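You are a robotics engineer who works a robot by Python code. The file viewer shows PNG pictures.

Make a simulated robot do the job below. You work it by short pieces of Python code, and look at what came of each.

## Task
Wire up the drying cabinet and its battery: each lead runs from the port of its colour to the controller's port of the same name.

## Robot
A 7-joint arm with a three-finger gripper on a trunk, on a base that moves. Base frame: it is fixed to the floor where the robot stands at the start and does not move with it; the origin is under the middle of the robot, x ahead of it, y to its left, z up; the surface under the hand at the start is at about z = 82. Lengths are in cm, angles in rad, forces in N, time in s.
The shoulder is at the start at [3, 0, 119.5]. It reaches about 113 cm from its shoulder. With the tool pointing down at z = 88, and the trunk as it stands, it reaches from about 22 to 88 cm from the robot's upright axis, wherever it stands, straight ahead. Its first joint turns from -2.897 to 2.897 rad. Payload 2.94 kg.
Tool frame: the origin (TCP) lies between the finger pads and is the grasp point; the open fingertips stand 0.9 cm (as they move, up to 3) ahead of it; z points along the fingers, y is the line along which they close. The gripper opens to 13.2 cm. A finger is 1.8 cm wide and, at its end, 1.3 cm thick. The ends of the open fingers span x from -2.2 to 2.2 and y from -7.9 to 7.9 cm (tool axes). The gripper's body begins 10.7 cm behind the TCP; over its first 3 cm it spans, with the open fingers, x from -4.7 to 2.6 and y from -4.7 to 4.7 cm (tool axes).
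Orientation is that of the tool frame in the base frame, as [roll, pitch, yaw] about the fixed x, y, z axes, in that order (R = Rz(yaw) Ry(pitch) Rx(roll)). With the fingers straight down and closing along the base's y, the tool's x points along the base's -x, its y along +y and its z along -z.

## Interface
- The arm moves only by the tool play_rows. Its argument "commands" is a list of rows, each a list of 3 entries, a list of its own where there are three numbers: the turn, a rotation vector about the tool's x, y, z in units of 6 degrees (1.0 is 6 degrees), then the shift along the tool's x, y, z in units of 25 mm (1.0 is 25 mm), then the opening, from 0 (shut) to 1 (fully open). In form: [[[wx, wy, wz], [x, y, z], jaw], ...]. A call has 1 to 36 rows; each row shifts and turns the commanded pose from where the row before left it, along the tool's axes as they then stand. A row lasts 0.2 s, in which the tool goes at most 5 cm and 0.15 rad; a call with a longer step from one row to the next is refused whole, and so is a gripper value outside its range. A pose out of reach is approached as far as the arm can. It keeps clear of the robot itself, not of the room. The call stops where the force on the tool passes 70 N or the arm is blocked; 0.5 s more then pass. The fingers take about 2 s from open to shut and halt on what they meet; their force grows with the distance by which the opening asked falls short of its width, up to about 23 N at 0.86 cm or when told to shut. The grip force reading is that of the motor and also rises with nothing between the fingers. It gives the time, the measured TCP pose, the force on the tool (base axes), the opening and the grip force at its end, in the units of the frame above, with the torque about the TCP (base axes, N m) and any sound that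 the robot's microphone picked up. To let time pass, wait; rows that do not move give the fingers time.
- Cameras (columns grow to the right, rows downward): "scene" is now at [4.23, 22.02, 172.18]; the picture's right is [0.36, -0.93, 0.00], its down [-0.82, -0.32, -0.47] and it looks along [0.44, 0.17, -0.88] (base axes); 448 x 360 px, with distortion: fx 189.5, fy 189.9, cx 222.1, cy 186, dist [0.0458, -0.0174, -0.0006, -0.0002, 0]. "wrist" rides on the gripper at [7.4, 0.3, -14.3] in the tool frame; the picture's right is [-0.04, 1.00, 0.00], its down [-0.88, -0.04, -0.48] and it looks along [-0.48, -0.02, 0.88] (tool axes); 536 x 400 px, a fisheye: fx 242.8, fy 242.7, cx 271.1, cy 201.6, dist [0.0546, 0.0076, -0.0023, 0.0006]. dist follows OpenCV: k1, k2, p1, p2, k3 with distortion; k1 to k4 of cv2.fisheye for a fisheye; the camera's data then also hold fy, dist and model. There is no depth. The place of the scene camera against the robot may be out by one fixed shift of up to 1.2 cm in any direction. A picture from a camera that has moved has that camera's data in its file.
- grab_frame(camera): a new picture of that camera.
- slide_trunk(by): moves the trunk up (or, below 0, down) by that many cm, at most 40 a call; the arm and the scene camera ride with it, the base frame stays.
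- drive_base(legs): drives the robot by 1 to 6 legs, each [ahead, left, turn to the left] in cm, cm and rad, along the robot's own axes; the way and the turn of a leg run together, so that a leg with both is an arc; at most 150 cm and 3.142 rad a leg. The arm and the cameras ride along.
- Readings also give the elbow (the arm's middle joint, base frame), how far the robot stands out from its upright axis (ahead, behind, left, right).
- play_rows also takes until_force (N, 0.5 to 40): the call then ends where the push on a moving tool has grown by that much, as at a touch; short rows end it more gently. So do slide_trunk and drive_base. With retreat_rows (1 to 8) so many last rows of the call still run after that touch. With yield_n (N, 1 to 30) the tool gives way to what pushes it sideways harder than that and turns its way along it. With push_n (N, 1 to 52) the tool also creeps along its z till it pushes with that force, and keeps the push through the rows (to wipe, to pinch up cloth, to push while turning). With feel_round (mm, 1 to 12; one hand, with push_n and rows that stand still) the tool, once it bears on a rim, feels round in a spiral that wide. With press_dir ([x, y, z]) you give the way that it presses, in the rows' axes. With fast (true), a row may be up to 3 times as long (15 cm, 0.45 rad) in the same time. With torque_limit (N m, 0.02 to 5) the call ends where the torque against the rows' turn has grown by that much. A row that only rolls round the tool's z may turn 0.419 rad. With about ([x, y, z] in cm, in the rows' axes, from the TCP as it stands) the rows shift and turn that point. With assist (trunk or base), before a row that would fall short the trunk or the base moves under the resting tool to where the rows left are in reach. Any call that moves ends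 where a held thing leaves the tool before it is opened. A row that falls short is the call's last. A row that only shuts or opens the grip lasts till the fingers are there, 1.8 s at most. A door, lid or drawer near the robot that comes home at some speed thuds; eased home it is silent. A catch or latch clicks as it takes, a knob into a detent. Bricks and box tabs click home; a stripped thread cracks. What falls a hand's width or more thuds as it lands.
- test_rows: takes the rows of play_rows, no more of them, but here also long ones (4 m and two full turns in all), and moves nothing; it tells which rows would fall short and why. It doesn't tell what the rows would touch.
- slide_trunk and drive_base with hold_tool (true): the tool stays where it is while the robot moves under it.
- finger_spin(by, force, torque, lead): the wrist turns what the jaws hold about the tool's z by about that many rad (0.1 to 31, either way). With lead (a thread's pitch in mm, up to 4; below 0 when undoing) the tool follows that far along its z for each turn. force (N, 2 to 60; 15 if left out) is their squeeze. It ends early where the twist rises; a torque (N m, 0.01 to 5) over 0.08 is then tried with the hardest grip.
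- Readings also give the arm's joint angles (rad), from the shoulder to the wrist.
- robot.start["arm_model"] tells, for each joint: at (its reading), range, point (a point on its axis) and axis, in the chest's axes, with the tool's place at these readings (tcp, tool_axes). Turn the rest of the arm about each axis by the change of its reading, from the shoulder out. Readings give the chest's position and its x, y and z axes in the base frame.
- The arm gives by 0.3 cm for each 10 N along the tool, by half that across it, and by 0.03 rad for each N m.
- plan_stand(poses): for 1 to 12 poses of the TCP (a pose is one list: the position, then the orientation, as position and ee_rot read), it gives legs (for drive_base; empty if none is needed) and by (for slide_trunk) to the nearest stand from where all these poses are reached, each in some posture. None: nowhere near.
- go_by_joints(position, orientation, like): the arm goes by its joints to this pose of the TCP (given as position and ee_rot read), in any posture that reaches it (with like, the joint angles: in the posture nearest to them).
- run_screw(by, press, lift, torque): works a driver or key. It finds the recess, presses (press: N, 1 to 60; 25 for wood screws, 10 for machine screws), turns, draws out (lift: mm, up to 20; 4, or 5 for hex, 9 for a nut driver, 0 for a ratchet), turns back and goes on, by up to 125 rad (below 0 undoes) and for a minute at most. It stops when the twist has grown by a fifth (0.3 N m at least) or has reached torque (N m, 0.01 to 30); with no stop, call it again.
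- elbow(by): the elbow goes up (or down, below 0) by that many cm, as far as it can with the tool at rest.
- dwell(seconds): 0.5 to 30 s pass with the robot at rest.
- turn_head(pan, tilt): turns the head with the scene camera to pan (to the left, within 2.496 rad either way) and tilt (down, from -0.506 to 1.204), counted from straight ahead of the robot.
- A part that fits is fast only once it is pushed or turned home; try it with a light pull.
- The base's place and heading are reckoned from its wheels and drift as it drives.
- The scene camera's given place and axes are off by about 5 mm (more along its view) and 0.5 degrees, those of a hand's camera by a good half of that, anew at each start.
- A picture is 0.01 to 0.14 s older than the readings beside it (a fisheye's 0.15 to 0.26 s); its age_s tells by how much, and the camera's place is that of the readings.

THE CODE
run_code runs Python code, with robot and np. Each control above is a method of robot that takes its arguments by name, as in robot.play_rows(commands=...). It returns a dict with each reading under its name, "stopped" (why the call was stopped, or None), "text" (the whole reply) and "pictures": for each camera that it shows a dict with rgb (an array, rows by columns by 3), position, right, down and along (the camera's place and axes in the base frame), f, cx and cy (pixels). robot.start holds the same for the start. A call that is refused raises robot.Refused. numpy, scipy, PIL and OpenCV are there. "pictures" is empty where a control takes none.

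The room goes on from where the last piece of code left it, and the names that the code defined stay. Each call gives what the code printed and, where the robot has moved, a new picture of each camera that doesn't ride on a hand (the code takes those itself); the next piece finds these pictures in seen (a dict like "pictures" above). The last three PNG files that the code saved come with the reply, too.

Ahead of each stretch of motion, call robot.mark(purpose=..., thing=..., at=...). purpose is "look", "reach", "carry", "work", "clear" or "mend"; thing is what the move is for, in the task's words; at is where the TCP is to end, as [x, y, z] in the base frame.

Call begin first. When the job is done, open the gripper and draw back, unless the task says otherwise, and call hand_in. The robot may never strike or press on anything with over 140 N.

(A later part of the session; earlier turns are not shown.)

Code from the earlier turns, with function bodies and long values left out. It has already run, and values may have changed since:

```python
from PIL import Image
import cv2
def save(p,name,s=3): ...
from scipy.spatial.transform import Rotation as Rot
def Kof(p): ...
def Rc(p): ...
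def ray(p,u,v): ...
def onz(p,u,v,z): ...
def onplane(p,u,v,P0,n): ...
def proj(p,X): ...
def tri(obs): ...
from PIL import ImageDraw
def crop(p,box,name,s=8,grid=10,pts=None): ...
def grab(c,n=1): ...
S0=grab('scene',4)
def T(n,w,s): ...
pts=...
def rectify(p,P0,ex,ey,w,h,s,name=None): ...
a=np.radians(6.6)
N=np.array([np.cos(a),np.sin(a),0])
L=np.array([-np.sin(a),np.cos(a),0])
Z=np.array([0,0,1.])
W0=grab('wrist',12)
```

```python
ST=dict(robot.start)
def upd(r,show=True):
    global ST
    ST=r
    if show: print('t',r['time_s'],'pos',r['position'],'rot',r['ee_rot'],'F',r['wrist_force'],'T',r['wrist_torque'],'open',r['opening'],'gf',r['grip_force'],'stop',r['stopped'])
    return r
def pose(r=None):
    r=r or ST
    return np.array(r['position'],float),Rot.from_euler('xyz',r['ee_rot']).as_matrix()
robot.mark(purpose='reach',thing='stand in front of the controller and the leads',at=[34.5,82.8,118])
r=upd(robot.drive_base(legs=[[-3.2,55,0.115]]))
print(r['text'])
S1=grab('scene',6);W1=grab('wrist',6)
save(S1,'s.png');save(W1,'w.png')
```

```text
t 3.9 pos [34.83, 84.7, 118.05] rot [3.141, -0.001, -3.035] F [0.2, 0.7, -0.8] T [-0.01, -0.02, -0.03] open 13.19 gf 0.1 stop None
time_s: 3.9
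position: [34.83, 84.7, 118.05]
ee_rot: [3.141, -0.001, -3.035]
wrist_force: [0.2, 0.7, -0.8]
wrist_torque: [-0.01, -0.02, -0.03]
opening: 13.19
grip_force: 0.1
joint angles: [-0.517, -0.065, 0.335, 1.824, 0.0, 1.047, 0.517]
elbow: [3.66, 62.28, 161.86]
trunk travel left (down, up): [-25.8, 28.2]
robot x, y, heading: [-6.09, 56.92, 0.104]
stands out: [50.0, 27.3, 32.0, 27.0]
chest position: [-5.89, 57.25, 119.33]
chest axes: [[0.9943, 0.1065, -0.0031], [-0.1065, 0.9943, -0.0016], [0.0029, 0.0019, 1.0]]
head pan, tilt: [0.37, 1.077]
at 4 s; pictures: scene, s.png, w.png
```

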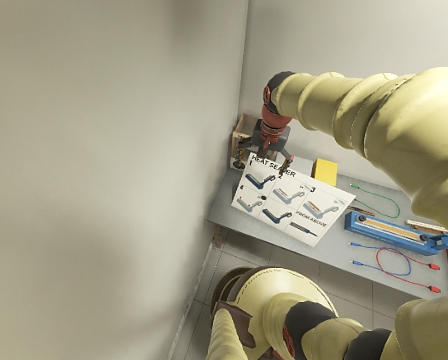

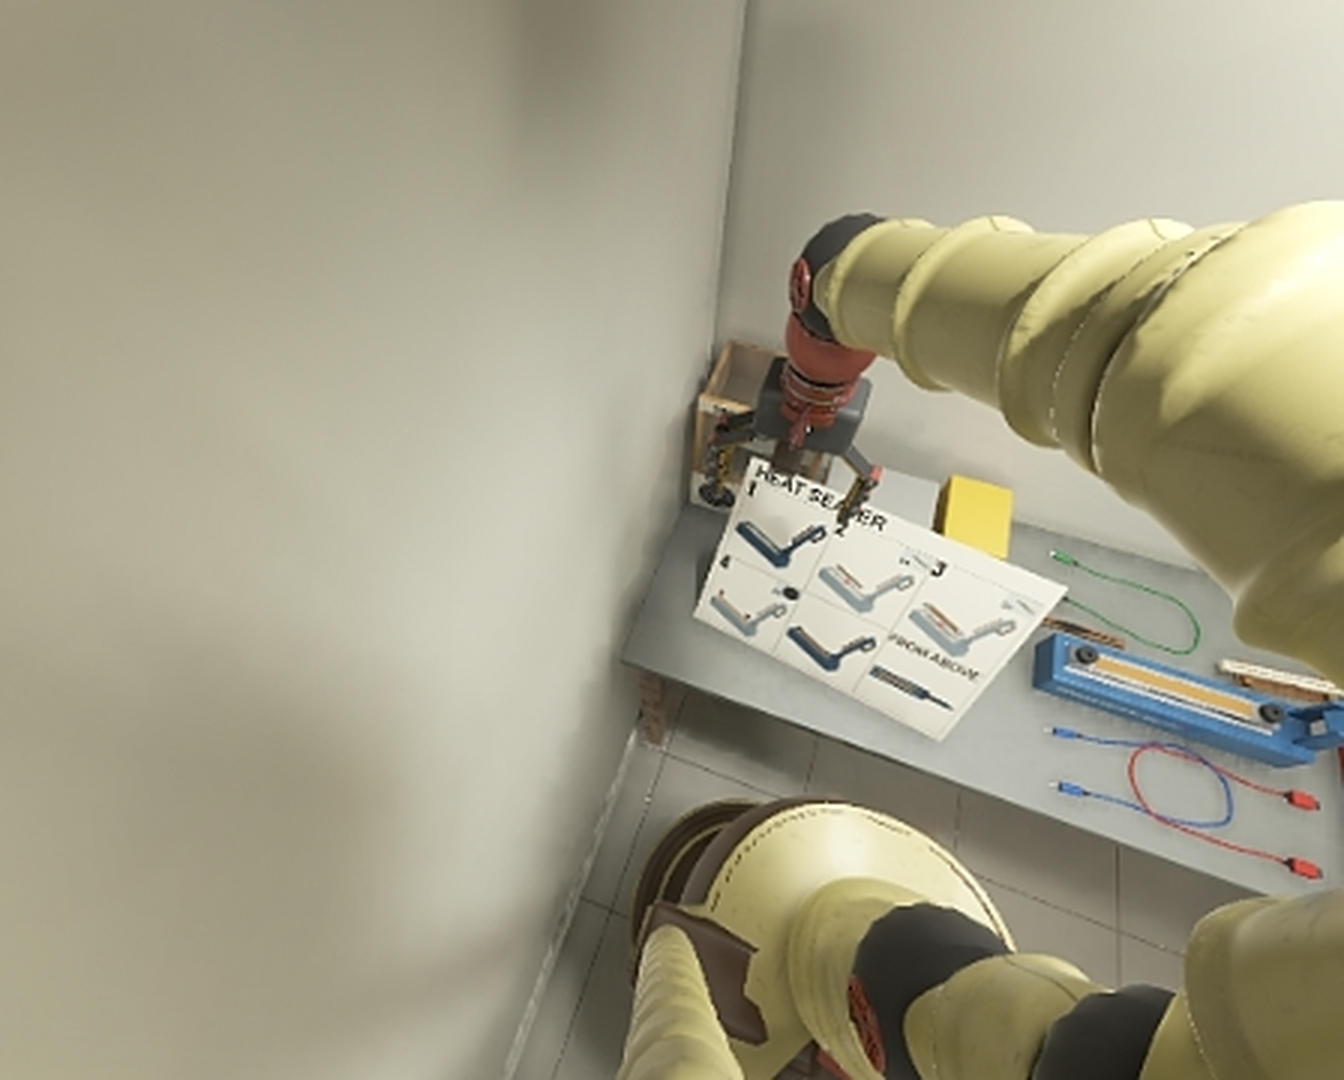

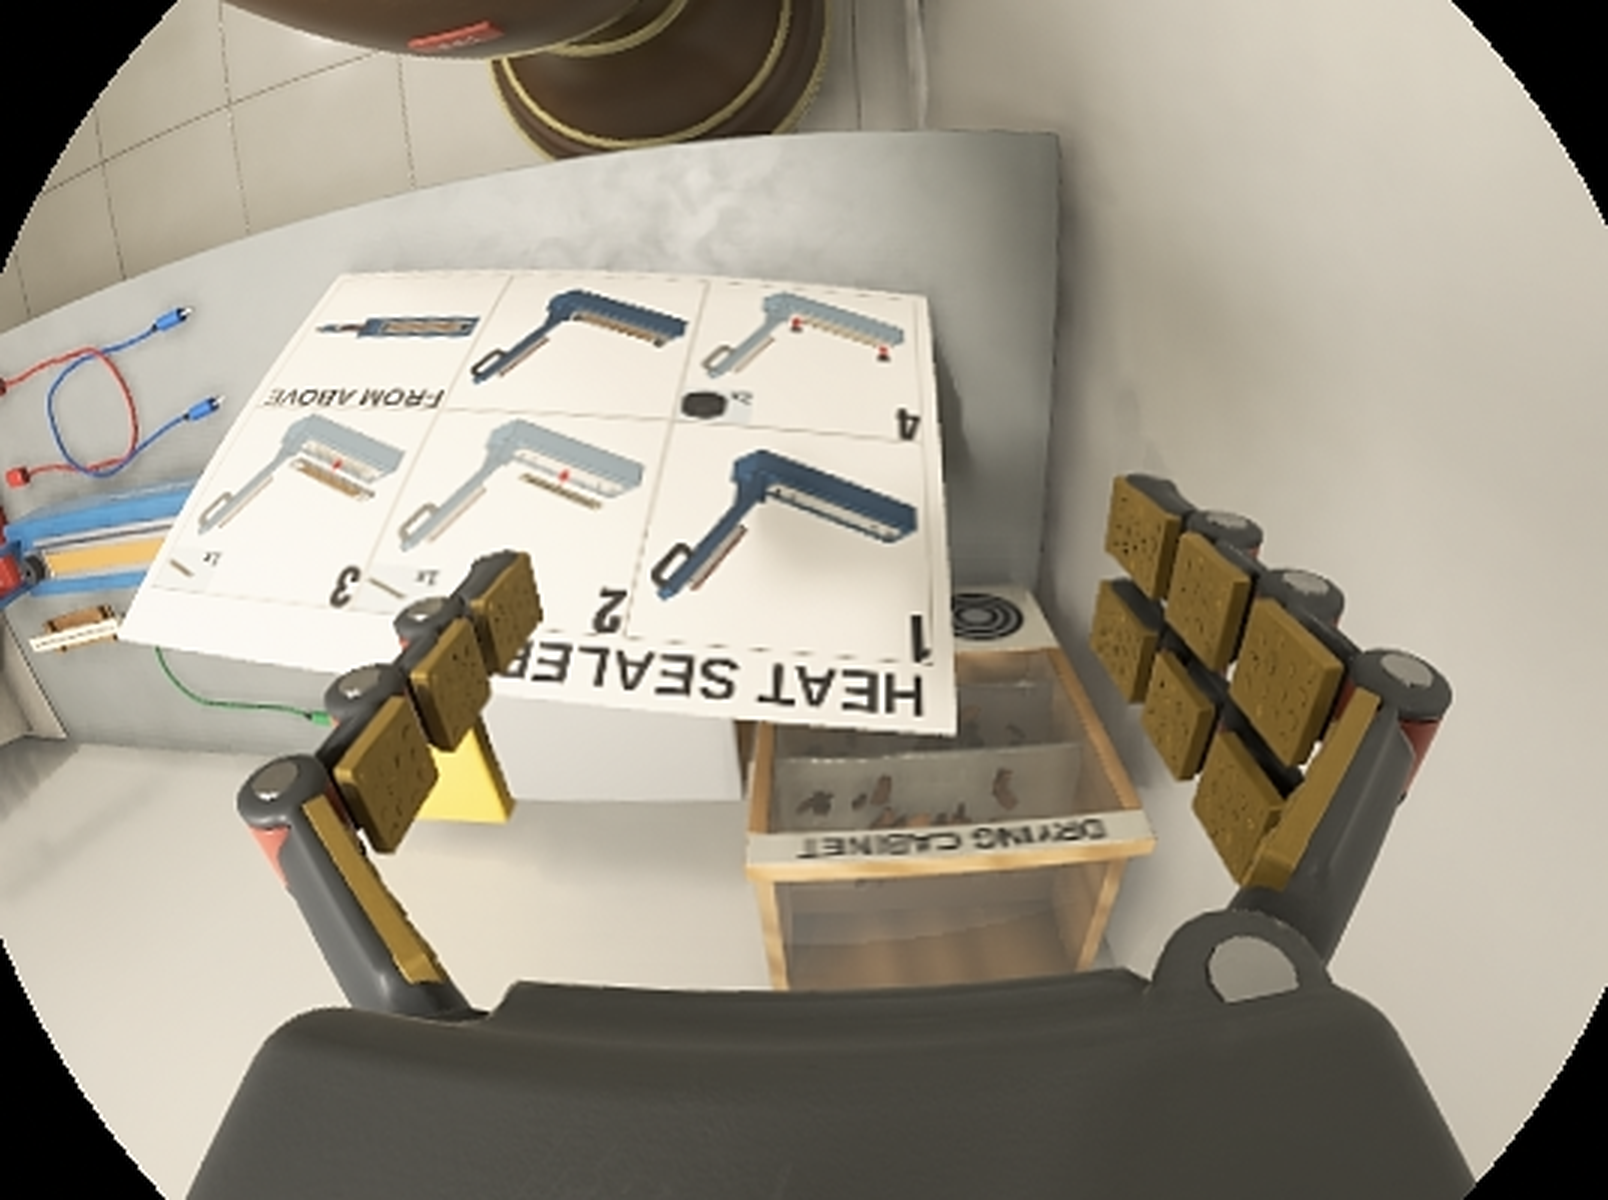

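```python
def c3(u,v): return (u/3-1/3,v/3-1/3)
OB={
'cardTR':dict(W0=(469.3,163.5),S0=(198,157),W1=c3(117,638),S1=c3(1068,585)),
'cardTL':dict(S0=(112,127.5),W1=c3(957,735),S1=c3(752,456)),
'cardBR':dict(W0=(394,50),S0=(190.5,211.5),W1=c3(338,274),S1=c3(940,741)),
'cardBL':dict(S0=(118.7,183),W1=c3(926,297),S1=c3(694,616)),
'tableFL':dict(S0=(93,198.5),W1=c3(1058,132),S1=c3(621,660)),
'blue1':dict(W0=(305.3,52.7),S0=c3(679,664),W1=c3(171,320),S1=c3(1071,789)),
'blue2':dict(W0=(316,92.7),S0=c3(683,619),W1=c3(203,408),S1=c3(1063,733)),
'red2':dict(W0=(165.8,129.7),S0=c3(876,652),W1=c3(17,476),S1=c3(1303,800)),
'red1':dict(W0=(158.3,85.4),S0=c3(866,708),S1=c3(1303,868)),
'green1':dict(W0=(334.8,196),S0=(231,166.5)),
'green2':dict(W0=(330.8,224.7),W1=c3(321,718),S1=c3(1063,557)),
'knob':dict(W0=(339,148),S0=(229,181.7),S1=c3(1087,654)),
'knob2':dict(W0=(208,167.5),S0=(277.5,192.5),S1=c3(1273,713),W1=c3(32,570)),
'cabTFL':dict(S0=(99,110.5),W1=c3(1157,842),S1=c3(697,396)),
'cabTFR':dict(S0=(139.5,119.5),W1=c3(746,868)),
'battTBL':dict(S0=(198.3,132.7),W1=c3(509,824),S1=c3(950,476)),
'ctrlTBL':dict(W0=(502,218),S0=(160.5,129.3),W1=c3(741,798)),
'ctrlTFR':dict(W0=(457,192),S0=(186.5,149.5)),
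'footBR':dict(W0=(383.5,139),S0=(206.5,181)),
}
P=dict(W0=W0,S0=S0,W1=W1,S1=S1)
from scipy.optimize import least_squares
def adj(p,dr,dt,odo=None):
    q=dict(p); R=Rc(p); R2=R@Rot.from_rotvec(dr).as_matrix(); pos=p['position']+R@dt
    if odo is not None:
        G=Rot.from_rotvec([0,0,odo[2]]).as_matrix(); R2=G@R2; pos=G@pos+[odo[0],odo[1],0]
    q['position']=pos;q['right'],q['down'],q['along']=R2.T; return q
names=list(OB)
X0=np.array([tri([(P[k],*v) for k,v in OB[n].items()])[0] for n in names])
def cams(x): return dict(W0=adj(W0,x[0:3],x[3:6],x[12:15]),W1=adj(W1,x[0:3],x[3:6]),S0=adj(S0,x[6:9],x[9:12],x[12:15]),S1=adj(S1,x[6:9],x[9:12]))
def res(x):
    C=cams(x);X=x[15:].reshape(-1,3);r=[]
    for n,Xi in zip(names,X):
        for k,v in OB[n].items(): r+=list((proj(C[k],Xi)[0]-v)/0.4)
    r+=list(x[0:3]/0.004)+list(x[3:6]/0.2)+list(x[6:9]/0.007)+list(x[9:12]/0.7)+list(x[12:14]/1.5)+[x[14]/0.02]
    return np.array(r)
so=least_squares(res,np.r_[np.zeros(15),X0.ravel()],loss='soft_l1')
print(np.round(so.x[:15],4).tolist(),np.std(so.fun))
PT=dict(zip(names,so.x[15:].reshape(-1,3)))
for n in names: print(n,PT[n],'N,L',round(PT[n]@N,2),round(PT[n]@L,2))
C=cams(so.x)
crop(W1,(235,180,400,335),'a.png',8)
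```

```text
[-0.0003, 0.0017, -0.0021, -0.0134, -0.0041, 0.0285, -0.0033, 0.0066, 0.0072, -0.2148, -0.0958, -0.3312, -0.0927, 1.4504, 0.0006] 0.7136150898471121
cardTR [ 44.54  49.36 108.74] N,L 49.92 43.91
cardTL [ 45.7   91.34 109.1 ] N,L 55.9 85.48
cardBR [29.26 49.89 83.  ] N,L 34.8 46.19
cardBL [30.57 91.79 83.28] N,L 40.92 87.67
tableFL [18.49 99.55 82.14] N,L 29.81 96.77
blue1 [31.05 31.73 82.86] N,L 34.5 27.95
blue2 [38.83 33.78 82.75] N,L 42.45 29.09
red2 [44.47  2.09 82.71] N,L 44.42 -3.03
red1 [34.93  1.93 82.66] N,L 34.93 -2.1
green1 [65.15 40.58 76.77] N,L 69.39 32.83
green2 [69.74 38.48 83.15] N,L 73.7 30.21
knob [48.06 36.68 90.97] N,L 51.96 30.91
knob2 [50.92 12.72 90.76] N,L 52.04 6.79
cabTFL [ 52.1  102.79 109.21] N,L 63.57 96.12
cabTFR [ 54.3   82.81 109.15] N,L 63.46 76.02
battTBL [70.05 62.54 93.05] N,L 76.77 54.07
ctrlTBL [63.39 81.47 94.77] N,L 72.33 73.64
ctrlTFR [55.78 62.56 94.67] N,L 62.6 55.73
footBR [48.27 49.05 83.  ] N,L 53.59 43.18
at 4 s; pictures: a.png
```

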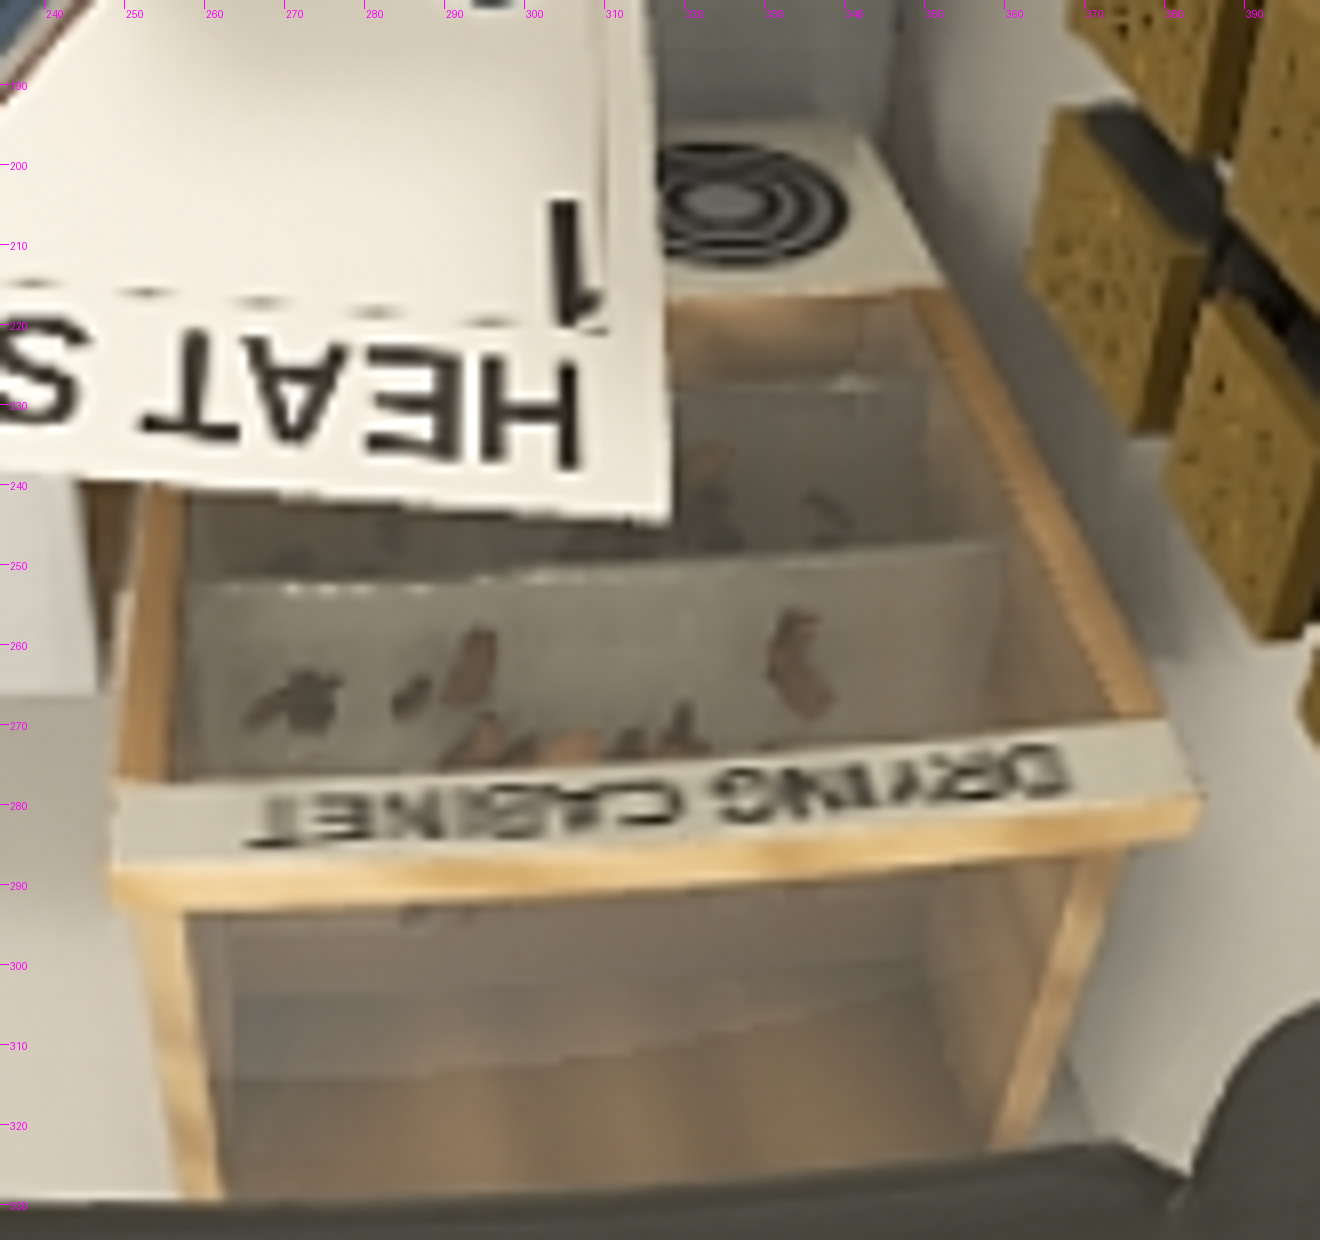

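```python
from scipy.spatial.transform import Slerp
def NL(n,l,z): return N*n+L*l+Z*z
def nl(X): X=np.array(X); return np.array([X@N,X@L,X[2]])
def frame(z,x):
    z=np.array(z,float);z/=np.linalg.norm(z);x=np.array(x,float);x=x-z*(x@z);x/=np.linalg.norm(x)
    return np.stack([x,np.cross(z,x),z],1)
JAW=1.0
def plan(wps,v=3.5,w=0.12,start=None,blend=1.5,ease=True,jaw0=None,nmin=1):
    """wps: list of (pos,R,jaw); corners rounded; returns poses per row"""
    p0,R0=start or pose()
    ps=[p0];Rs=[R0];js=[JAW if jaw0 is None else jaw0]
    for p,R,j in wps:
        ps.append(ps[-1] if p is None else np.array(p,float));Rs.append(Rs[-1] if R is None else R);js.append(js[-1] if j is None else j)
    ts=[0]
    for i in range(1,len(ps)):
        ang=Rot.from_matrix(Rs[i-1].T@Rs[i]).magnitude()
        ts.append(ts[-1]+max(np.linalg.norm(ps[i]-ps[i-1])/v,ang/w,1e-3))
    ts=np.array(ts);ps=np.array(ps);Tt=ts[-1]
    sl=Slerp(ts,Rot.from_matrix(Rs))
    n=max(int(np.ceil(Tt+(2 if ease and Tt>1 else 0))),nmin)
    wt=np.ones(n)
    if ease and n>=3:
        for k,f in enumerate([.3,.7]):
            wt[k]=min(wt[k],f);wt[-1-k]=min(wt[-1-k],f)
    s=np.cumsum(wt)/wt.sum()*Tt;s[-1]=Tt
    out=[]
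    for t in s:
        b=min(blend,t,Tt-t);tt=np.clip(t+np.linspace(-b,b,11),0,Tt)
        p=np.array([np.interp(tt,ts,ps[:,k]).mean() for k in range(3)])
        out.append((p,sl(tt).mean().as_matrix(),float(np.interp(t,ts,js))))
    return (p0,R0),out
def rows_of(pl):
    (p,R),out=pl;rows=[]
    for q,Q,j in out:
        rows.append([(Rot.from_matrix(R.T@Q).as_rotvec()/np.radians(6)).tolist(),(R.T@(q-p)/2.5).tolist(),float(np.clip(j,0,1))]);p,R=q,Q
    return rows
def go(wps,v=3.5,w=0.12,blend=1.5,ease=True,nmin=1,start=None,**kw):
    global JAW
    pl=plan(wps,v,w,start=start,blend=blend,ease=ease,nmin=nmin);rows=rows_of(pl)
    for i in range(0,len(rows),36):
        r=upd(robot.play_rows(commands=rows[i:i+36],**kw));JAW=rows[min(i+35,len(rows)-1)][2]
        if r['stopped']: break
    p,R=pose();q,Q,_=pl[1][-1]
    print('  rows',len(rows),'NL',nl(p),'err',p-q,'deg',np.degrees(Rot.from_matrix(R@Q.T).as_rotvec()))
    extra=[l for l in r['text'].split('\n') if l.split(':')[0] not in robot.start]
    print('  ',extra)
    return r
def test(wps,start=None):
    p0,R0=start or pose()
    pl=plan(wps,v=10,w=0.3,start=(p0,R0),blend=0,ease=False)
    print(robot.test_rows(commands=rows_of(pl)[:36])['text'])
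cTop=(PT['cardTR']+PT['cardTL'])/2;cBot=(PT['cardBR']+PT['cardBL'])/2
ce=PT['cardTL']-PT['cardTR']+PT['cardBL']-PT['cardBR'];ce[2]=0;ce/=np.linalg.norm(ce)
cd=cBot-cTop;cd-=ce*(cd@ce);cd/=np.linalg.norm(cd)
Rcard=frame(cd,-ce);cMid=cTop-Rcard[:,1]*0.3
print(Rcard,cMid)
Rcard2=Rot.from_rotvec([0,0,np.radians(8.3)]).as_matrix()@Rcard
test([(cMid-cd*9,Rcard,0.3),(cMid+cd*1,Rcard,None),(cMid+cd-N*11+Z,Rcard2,None)])
crop(W0,(375,40,480,170),'a.png',8)
```

```text
[[-0.03 -0.86 -0.51]
 [-1.    0.03  0.02]
 [ 0.    0.51 -0.86]] [ 45.38  70.34 108.77]
every row is in reach
at 4 s; pictures: scene, a.png
```

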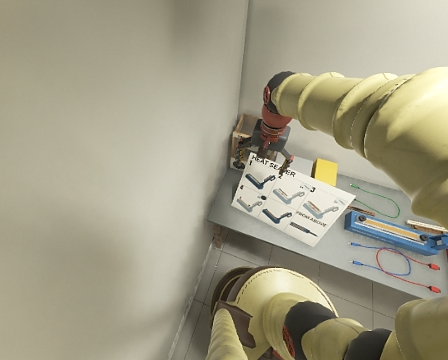

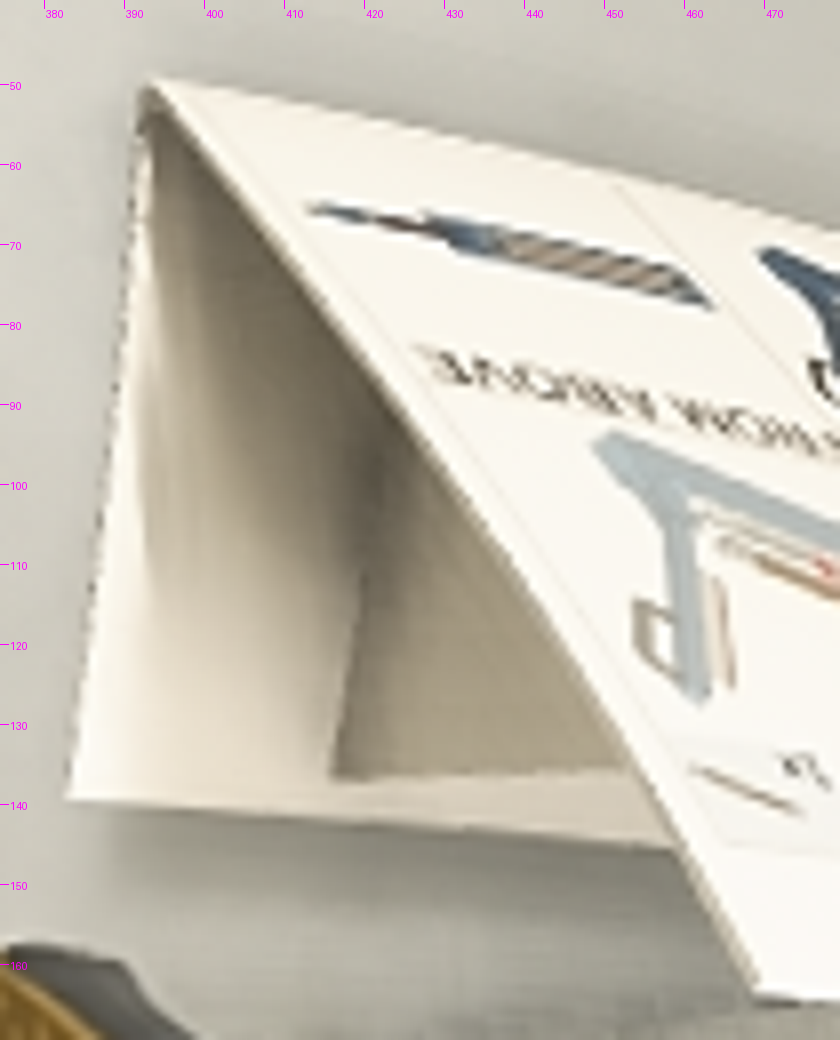

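```python
cMid=cTop-Rcard[:,1]*0.2
robot.mark(purpose='reach',thing='card that stands in front of the ports',at=(cMid+cd*1).tolist())
r=go([([43,77,119.5],Slerp([0,1],Rot.from_matrix([pose()[1],Rcard]))(0.55).as_matrix(),0.5),(cMid-cd*8,Rcard,0.28)])
print(r['joint angles'])
W2=grab('wrist',6);S2=grab('scene',4);save(W2,'w.png');crop(S2,(200,60,448,300),'s.png',5)
print(W2['position'],proj(W2,[PT['cardTL'],PT['cardTR'],cTop])*3)
```

```text
t 8.0 pos [49.09, 70.4, 116.05] rot [2.609, -0.003, -1.602] F [-0.4, -0.7, 0.2] T [0.01, -0.01, 0.02] open 3.8 gf 0.0 stop None
  rows 15 NL [ 56.86  64.29 116.05] err [-0.27  0.18  0.34] deg [-0.17 -0.03 -0.09]
   ["joints allow a turn about the tool's z of: [4.363, -1.571]"]
[-0.08, 0.456, 0.25, 1.319, 0.108, 1.635, -1.375]
[ 55.99  62.87 128.5 ] [[ 834.16  903.19]
 [ 772.99 -202.55]
 [ 810.98  470.01]]
at 8 s; pictures: scene, w.png, s.png
```

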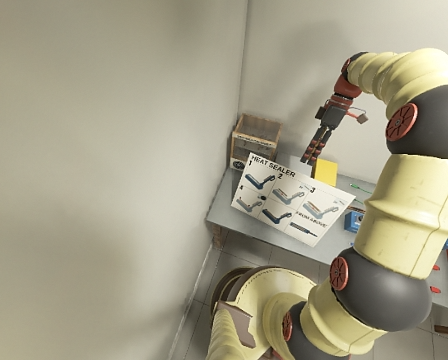

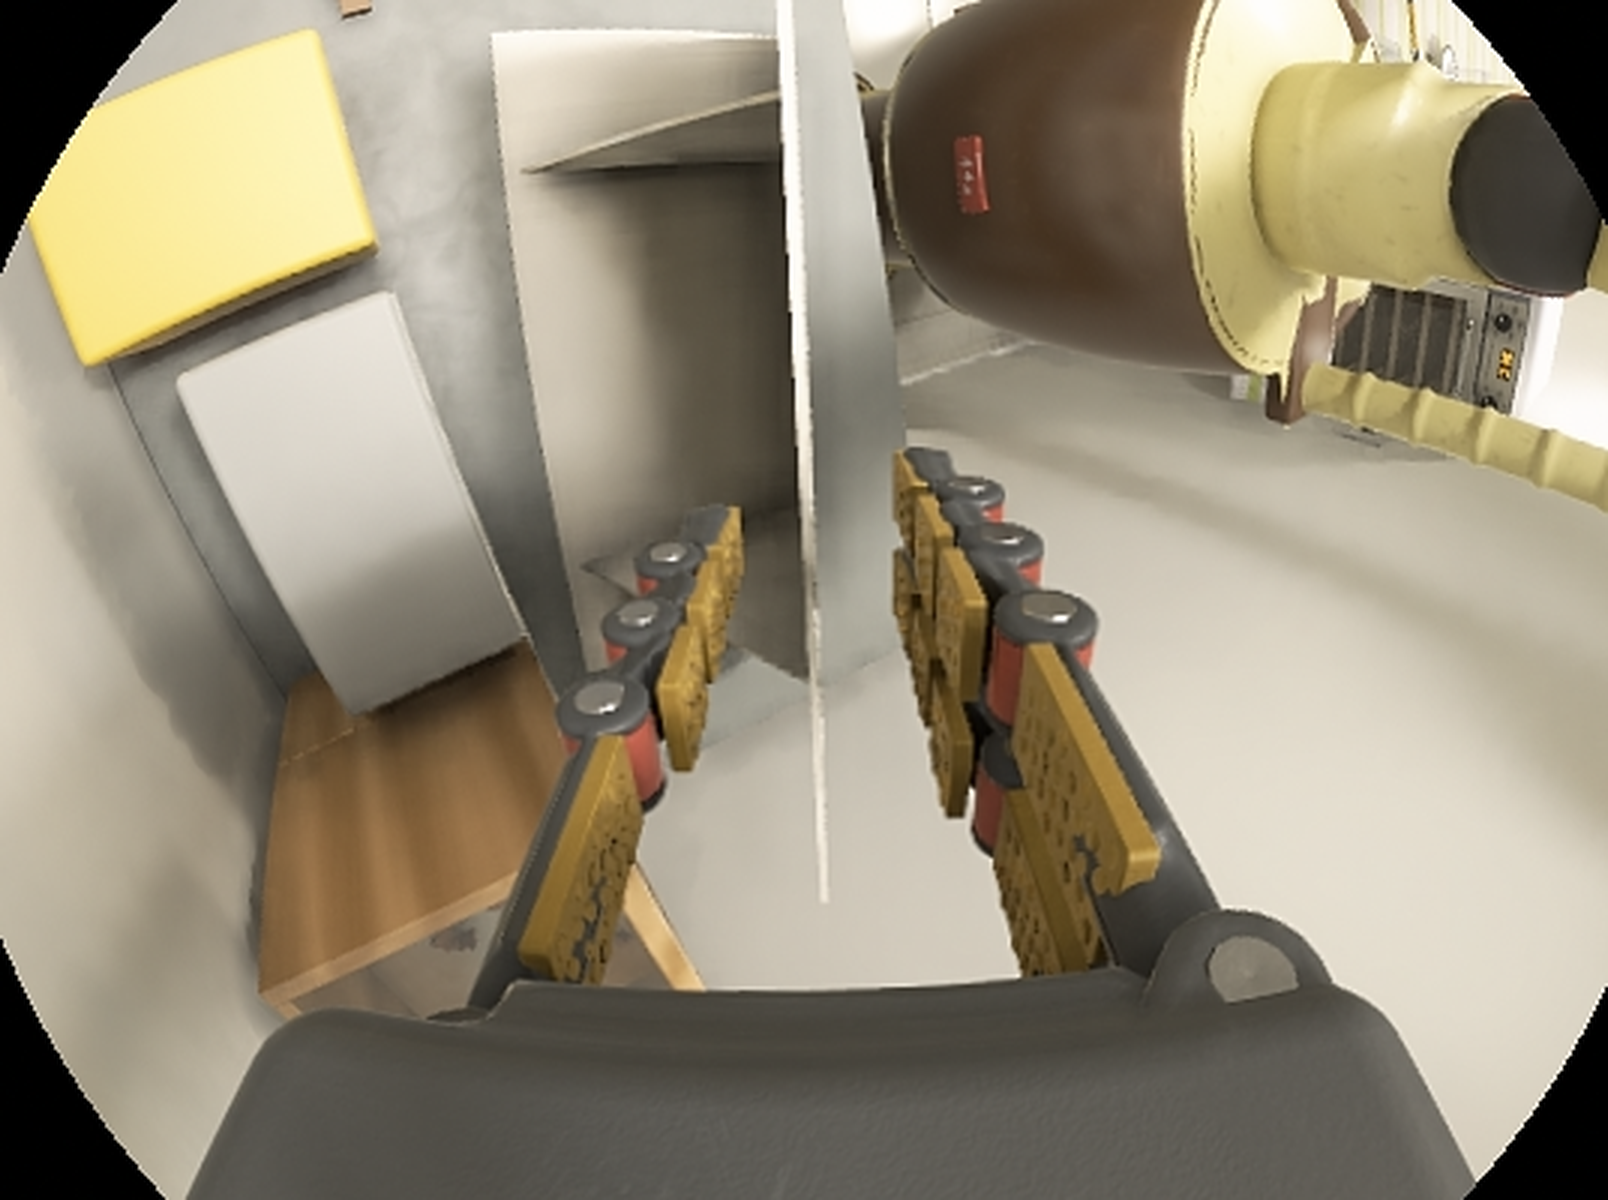

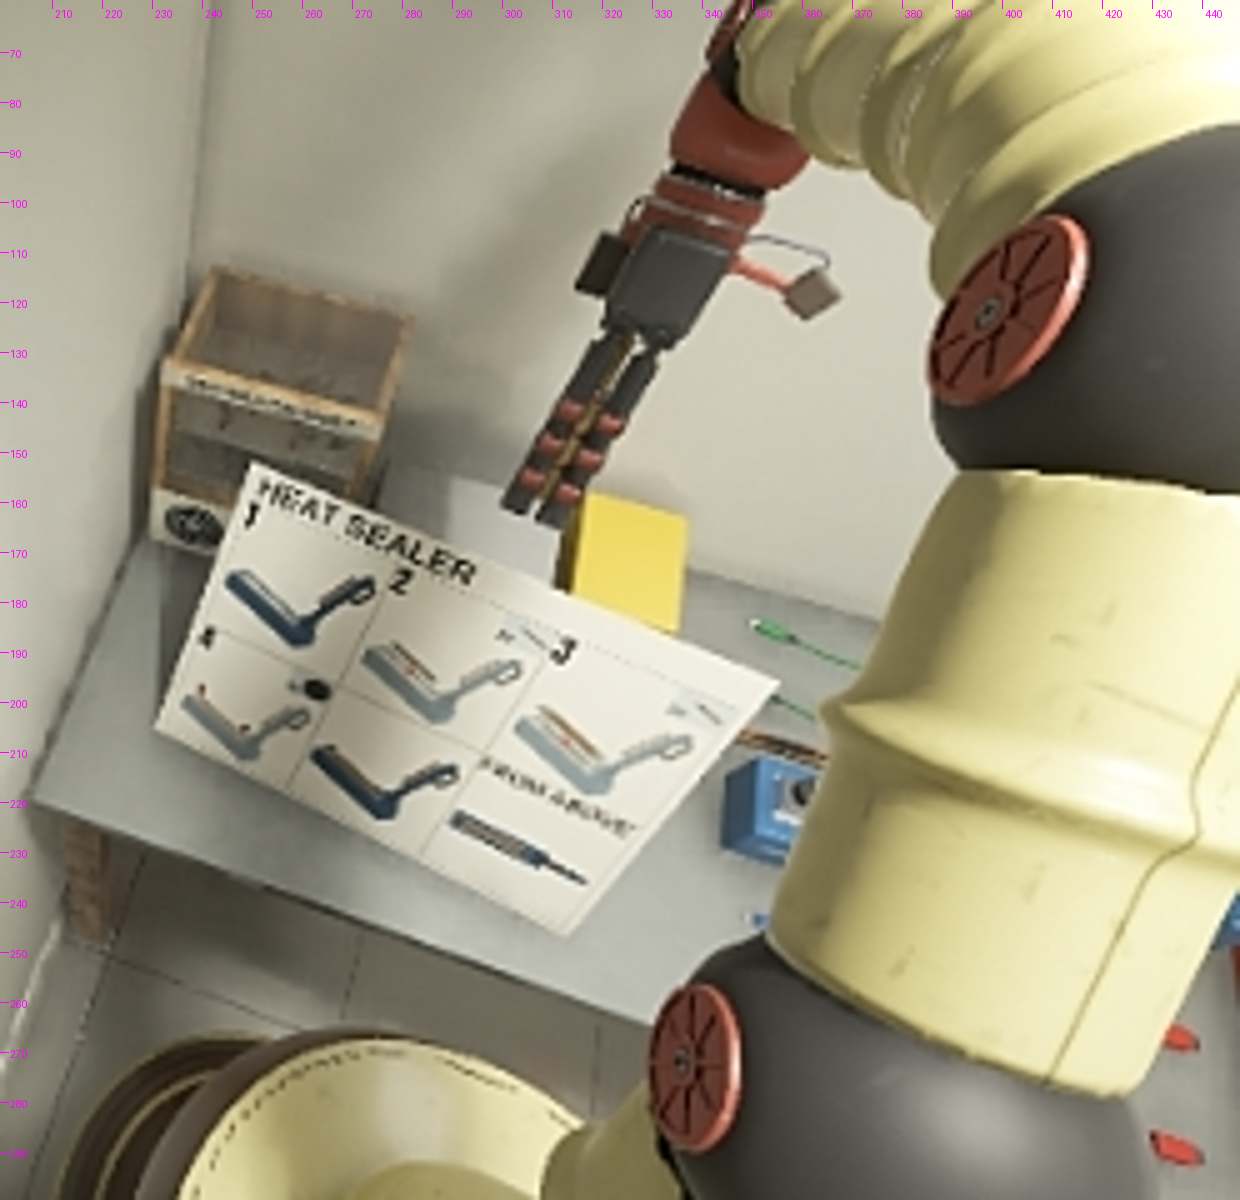

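```python
r_=robot.grab_frame(camera='wrist');print(r_['text'])
def toolcam(p,r=None):
    t,R=pose(r);q=dict(p);q['position']=R.T@(p['position']-t);q['right'],q['down'],q['along']=(R.T@Rc(p)).T;return q
TC=toolcam(W2);print({k:np.round(v,4).tolist() for k,v in TC.items() if k in('position','right','down','along')})
for n,uv,x in [('thumb tip',(741,508),0.9),('finger tip',(893,453),2.2),('finger2 tip',(893,551),-0.4)]:
    print(n,onplane(TC,*c3(*uv),[x,0,0],[1,0,0]))
t,R=pose()
for uv in [(785,20),(793,250),(805,470),(817,700),(825,900)]:
    X=onz(W2,*c3(*uv),108.85);print(X,R.T@(X-t))
crop(W2,(215,130,345,270),'a.png',8)
```

```text
taken
{'position': [7.3484, 0.1668, -14.3278], 'right': [-0.042, 0.9991, -0.0003], 'down': [-0.8793, -0.037, -0.4749], 'along': [-0.4745, -0.0198, 0.88]}
thumb tip [ 0.9  -1.96  3.01]
finger tip [2.2  1.89 2.99]
finger2 tip [-0.4   1.89  2.87]
[ 44.82  56.59 108.85] [13.91 -0.38  8.18]
[ 45.15  63.4  108.85] [ 7.1  -0.46  8.11]
[ 45.34  70.28 108.85] [ 0.21 -0.43  8.11]
[ 45.61  79.28 108.85] [-8.79 -0.4   8.09]
[ 46.1   91.   108.85] [-20.52  -0.49   8.  ]
at 8 s; pictures: a.png
```

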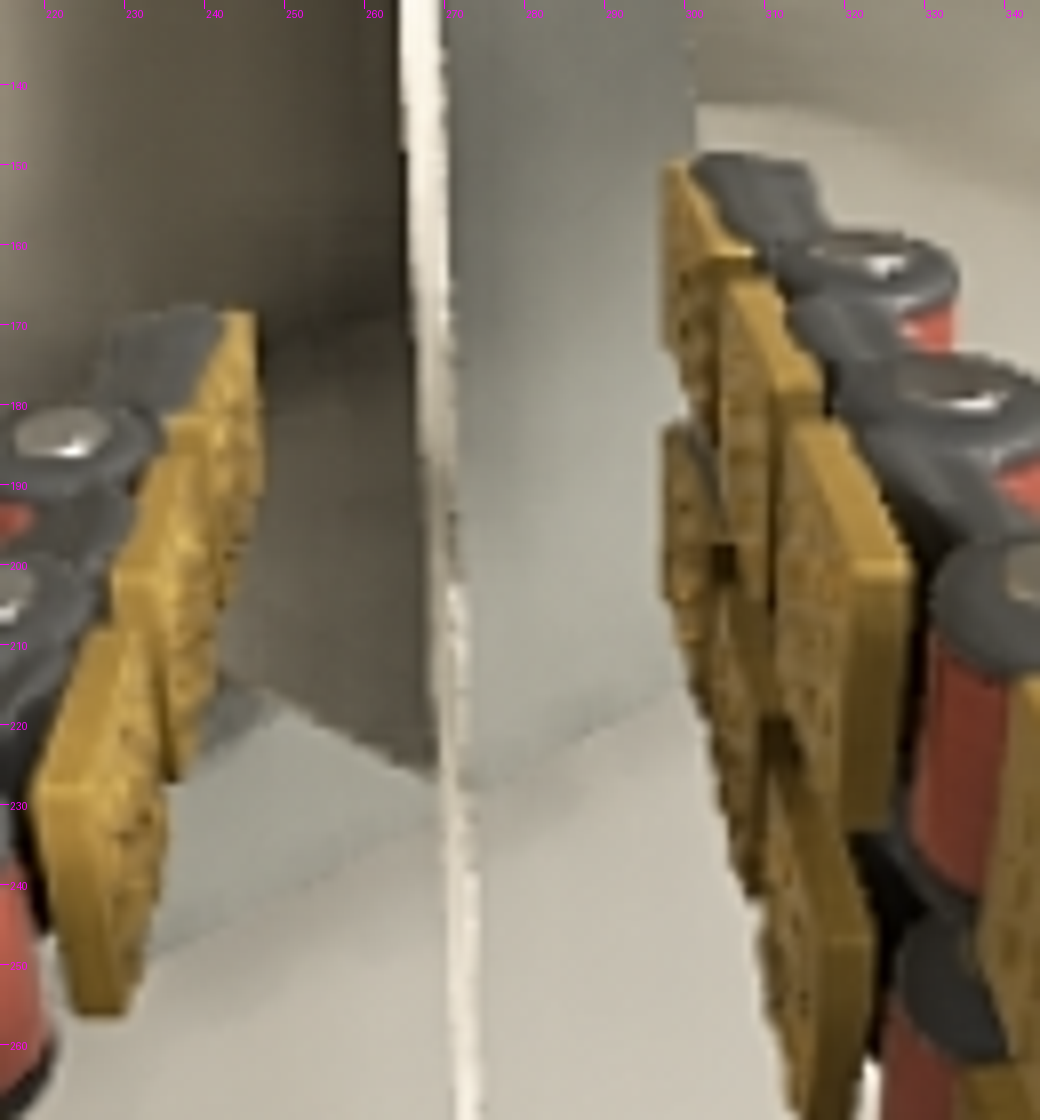

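```python
def jaw(j,n=2,**kw):
    global JAW
    JAW=j
    return upd(robot.play_rows(commands=[[[0,0,0],[0,0,0],j]]*n,**kw))
t,R=pose()
gCard=t+R@np.array([0,-0.39,10.3]);RgCard=R
robot.mark(purpose='reach',thing='card that stands in front of the ports',at=gCard.tolist())
r=go([(gCard,R,0.14)],v=2.5)
r=jaw(0,3);print(r['text'])
W3=grab('wrist',3);save(W3,'w.png',2)
```

```text
t 10.5 pos [44.16, 70.48, 106.75] rot [2.607, -0.006, -1.6] F [-0.6, 1.3, 0.1] T [0.01, 0.02, 0.05] open 1.88 gf 0.1 stop None
  rows 7 NL [ 51.97  64.94 106.75] err [-0.04 -0.05 -0.23] deg [-0.17  0.12  0.11]
   ["joints allow a turn about the tool's z of: [4.363, -1.571]"]
t 12.5 pos [44.17, 70.48, 106.79] rot [2.607, -0.006, -1.6] F [0.8, -0.5, -0.1] T [0.0, -0.06, 0.01] open 0.28 gf 20.3 stop None
time_s: 12.5
position: [44.17, 70.48, 106.79]
ee_rot: [2.607, -0.006, -1.6]
wrist_force: [0.8, -0.5, -0.1]
mean force: [0.33, -0.16, 0.04]
wrist_torque: [0.0, -0.06, 0.01]
opening: 0.28
grip_force: 20.3
joint angles: [-0.098, 0.398, 0.37, 1.489, 0.115, 1.405, -1.388]
elbow: [23.2, 63.09, 153.31]
joints allow a turn about the tool's z of: [4.363, -1.571]
trunk travel left (down, up): [-25.8, 28.2]
robot x, y, heading: [-6.08, 56.9, 0.104]
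stands out: [70.6, 27.3, 30.1, 27.0]
chest position: [-5.57, 57.34, 119.31]
chest axes: [[0.9943, 0.1063, -0.0053], [-0.1064, 0.9943, -0.0013], [0.0051, 0.0019, 1.0]]
head pan, tilt: [0.37, 1.077]
at 13 s; pictures: scene, w.png
```

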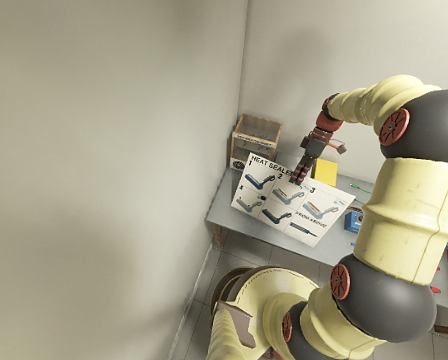

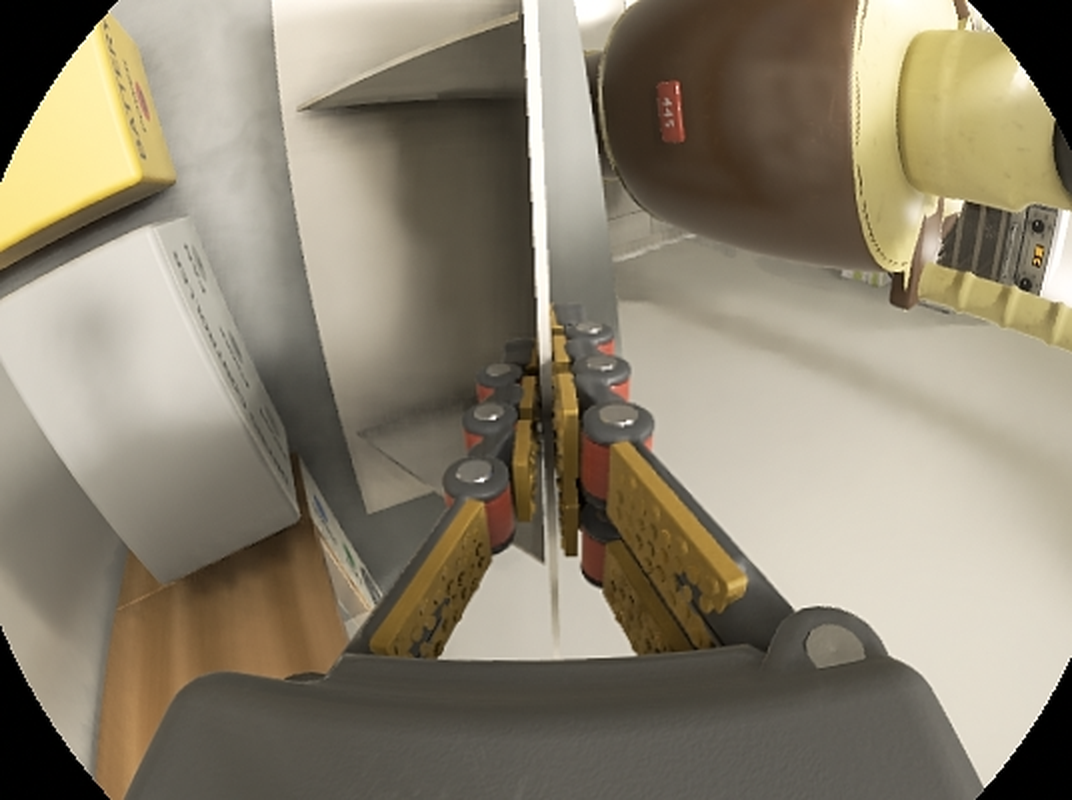

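```python
gCard,RgCard=pose()
robot.mark(purpose='carry',thing='card that stands in front of the ports',at=(gCard+Z*1.5).tolist())
r=go([(gCard+Z*1.5,None,None)],v=0.35,until_force=9)
print(r['text'])
W4=grab('wrist',3);save(W4,'w.png',2)
```

```text
t 14.2 pos [44.35, 70.53, 108.44] rot [2.608, -0.006, -1.601] F [0.5, 0.1, -3.1] T [-0.01, -0.15, 0.04] open 0.28 gf 20.4 stop None
  rows 7 NL [ 52.16  64.97 108.44] err [0.18 0.05 0.15] deg [-0.   -0.06 -0.06]
   ["joints allow a turn about the tool's z of: [4.363, -1.571]"]
time_s: 14.2
position: [44.35, 70.53, 108.44]
ee_rot: [2.608, -0.006, -1.601]
wrist_force: [0.5, 0.1, -3.1]
wrist_torque: [-0.01, -0.15, 0.04]
opening: 0.28
grip_force: 20.4
joint angles: [-0.098, 0.384, 0.358, 1.487, 0.115, 1.431, -1.382]
elbow: [22.7, 62.85, 153.97]
joints allow a turn about the tool's z of: [4.363, -1.571]
trunk travel left (down, up): [-25.8, 28.2]
robot x, y, heading: [-6.08, 56.9, 0.104]
stands out: [70.6, 27.3, 30.1, 27.0]
chest position: [-5.58, 57.36, 119.31]
chest axes: [[0.9943, 0.1064, -0.0053], [-0.1064, 0.9943, -0.0015], [0.0051, 0.002, 1.0]]
head pan, tilt: [0.37, 1.077]
at 14 s; pictures: scene, w.png
```

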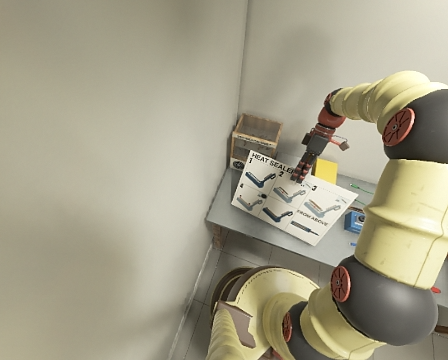

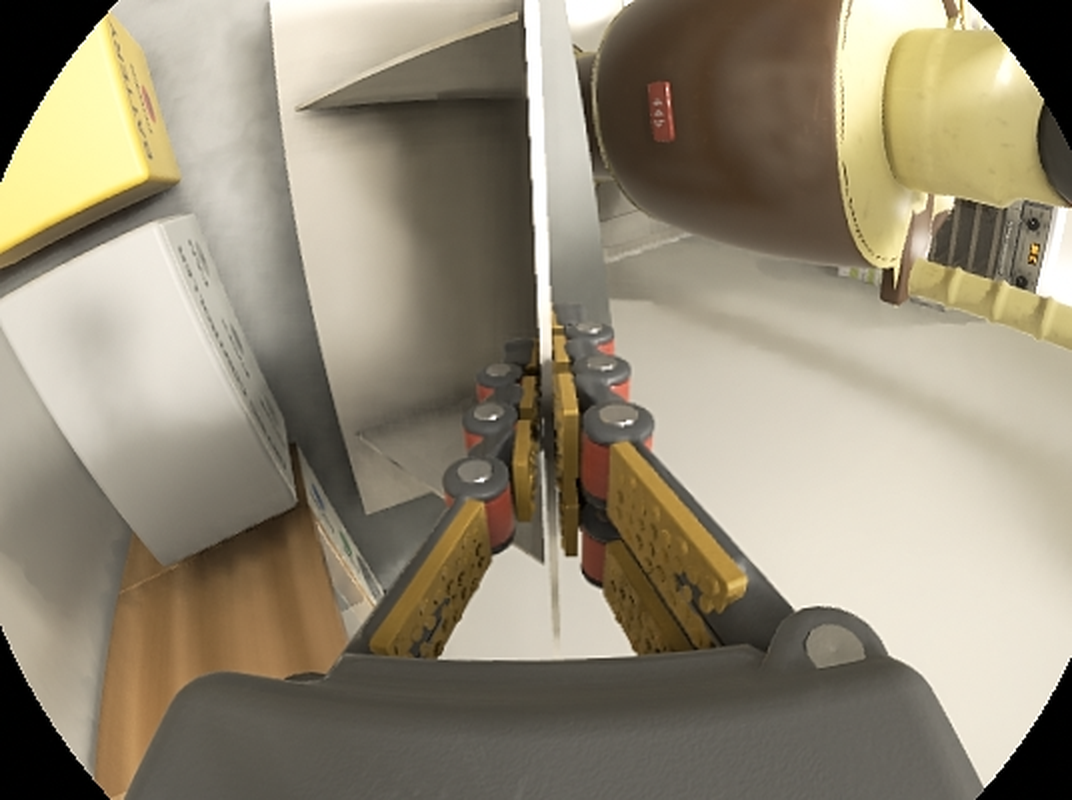

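```python
LOG=[]
def look(n=6):
    p=grab('wrist',n);LOG.append((dict(ST,pictures=None),p));return p
Rz=lambda d:Rot.from_rotvec([0,0,np.radians(d)]).as_matrix()
RpCard=Rz(8.3)@RgCard
pCard=NL(39.8,72,106.6)
robot.mark(purpose='carry',thing='card that stands in front of the ports',at=pCard.tolist())
r=go([(NL(41,71.3,108.5),RpCard,None),(NL(39.8,72,107.7),RpCard,None)],v=1.8,w=0.05,blend=0.7)
r=go([(pCard,RpCard,None)],v=0.3,until_force=3.0)
W5=look();save(W5,'w.png',2)
```

```text
t 16.7 pos [31.22, 75.92, 107.63] rot [2.611, -0.001, -1.457] F [-0.3, -0.1, -2.6] T [0.02, -0.15, 0.01] open 0.28 gf 20.2 stop None
  rows 11 NL [ 39.74  71.83 107.63] err [-0.04 -0.18 -0.07] deg [ 0.31 -0.19 -0.11]
   ["joints allow a turn about the tool's z of: [4.363, -1.571]"]
t 18.6 pos [31.23, 76.21, 106.83] rot [2.606, -0.005, -1.457] F [0.1, 0.4, -1.7] T [0.13, -0.06, 0.02] open 0.28 gf 19.9 stop stopped in row 6: the force on the tool changed by as much as was asked; the commanded pose now lies on the row's line, as far along as the tool got
  rows 6 NL [ 39.78  72.12 106.83] err [-0.03  0.11  0.23] deg [ 0.05  0.06 -0.11]
   ["joints allow a turn about the tool's z of: [4.363, -1.571]", "stopped in row 6: the force on the tool changed by as much as was asked; the commanded pose now lies on the row's line, as far along as the tool got"]
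at 19 s; pictures: scene, w.png
```

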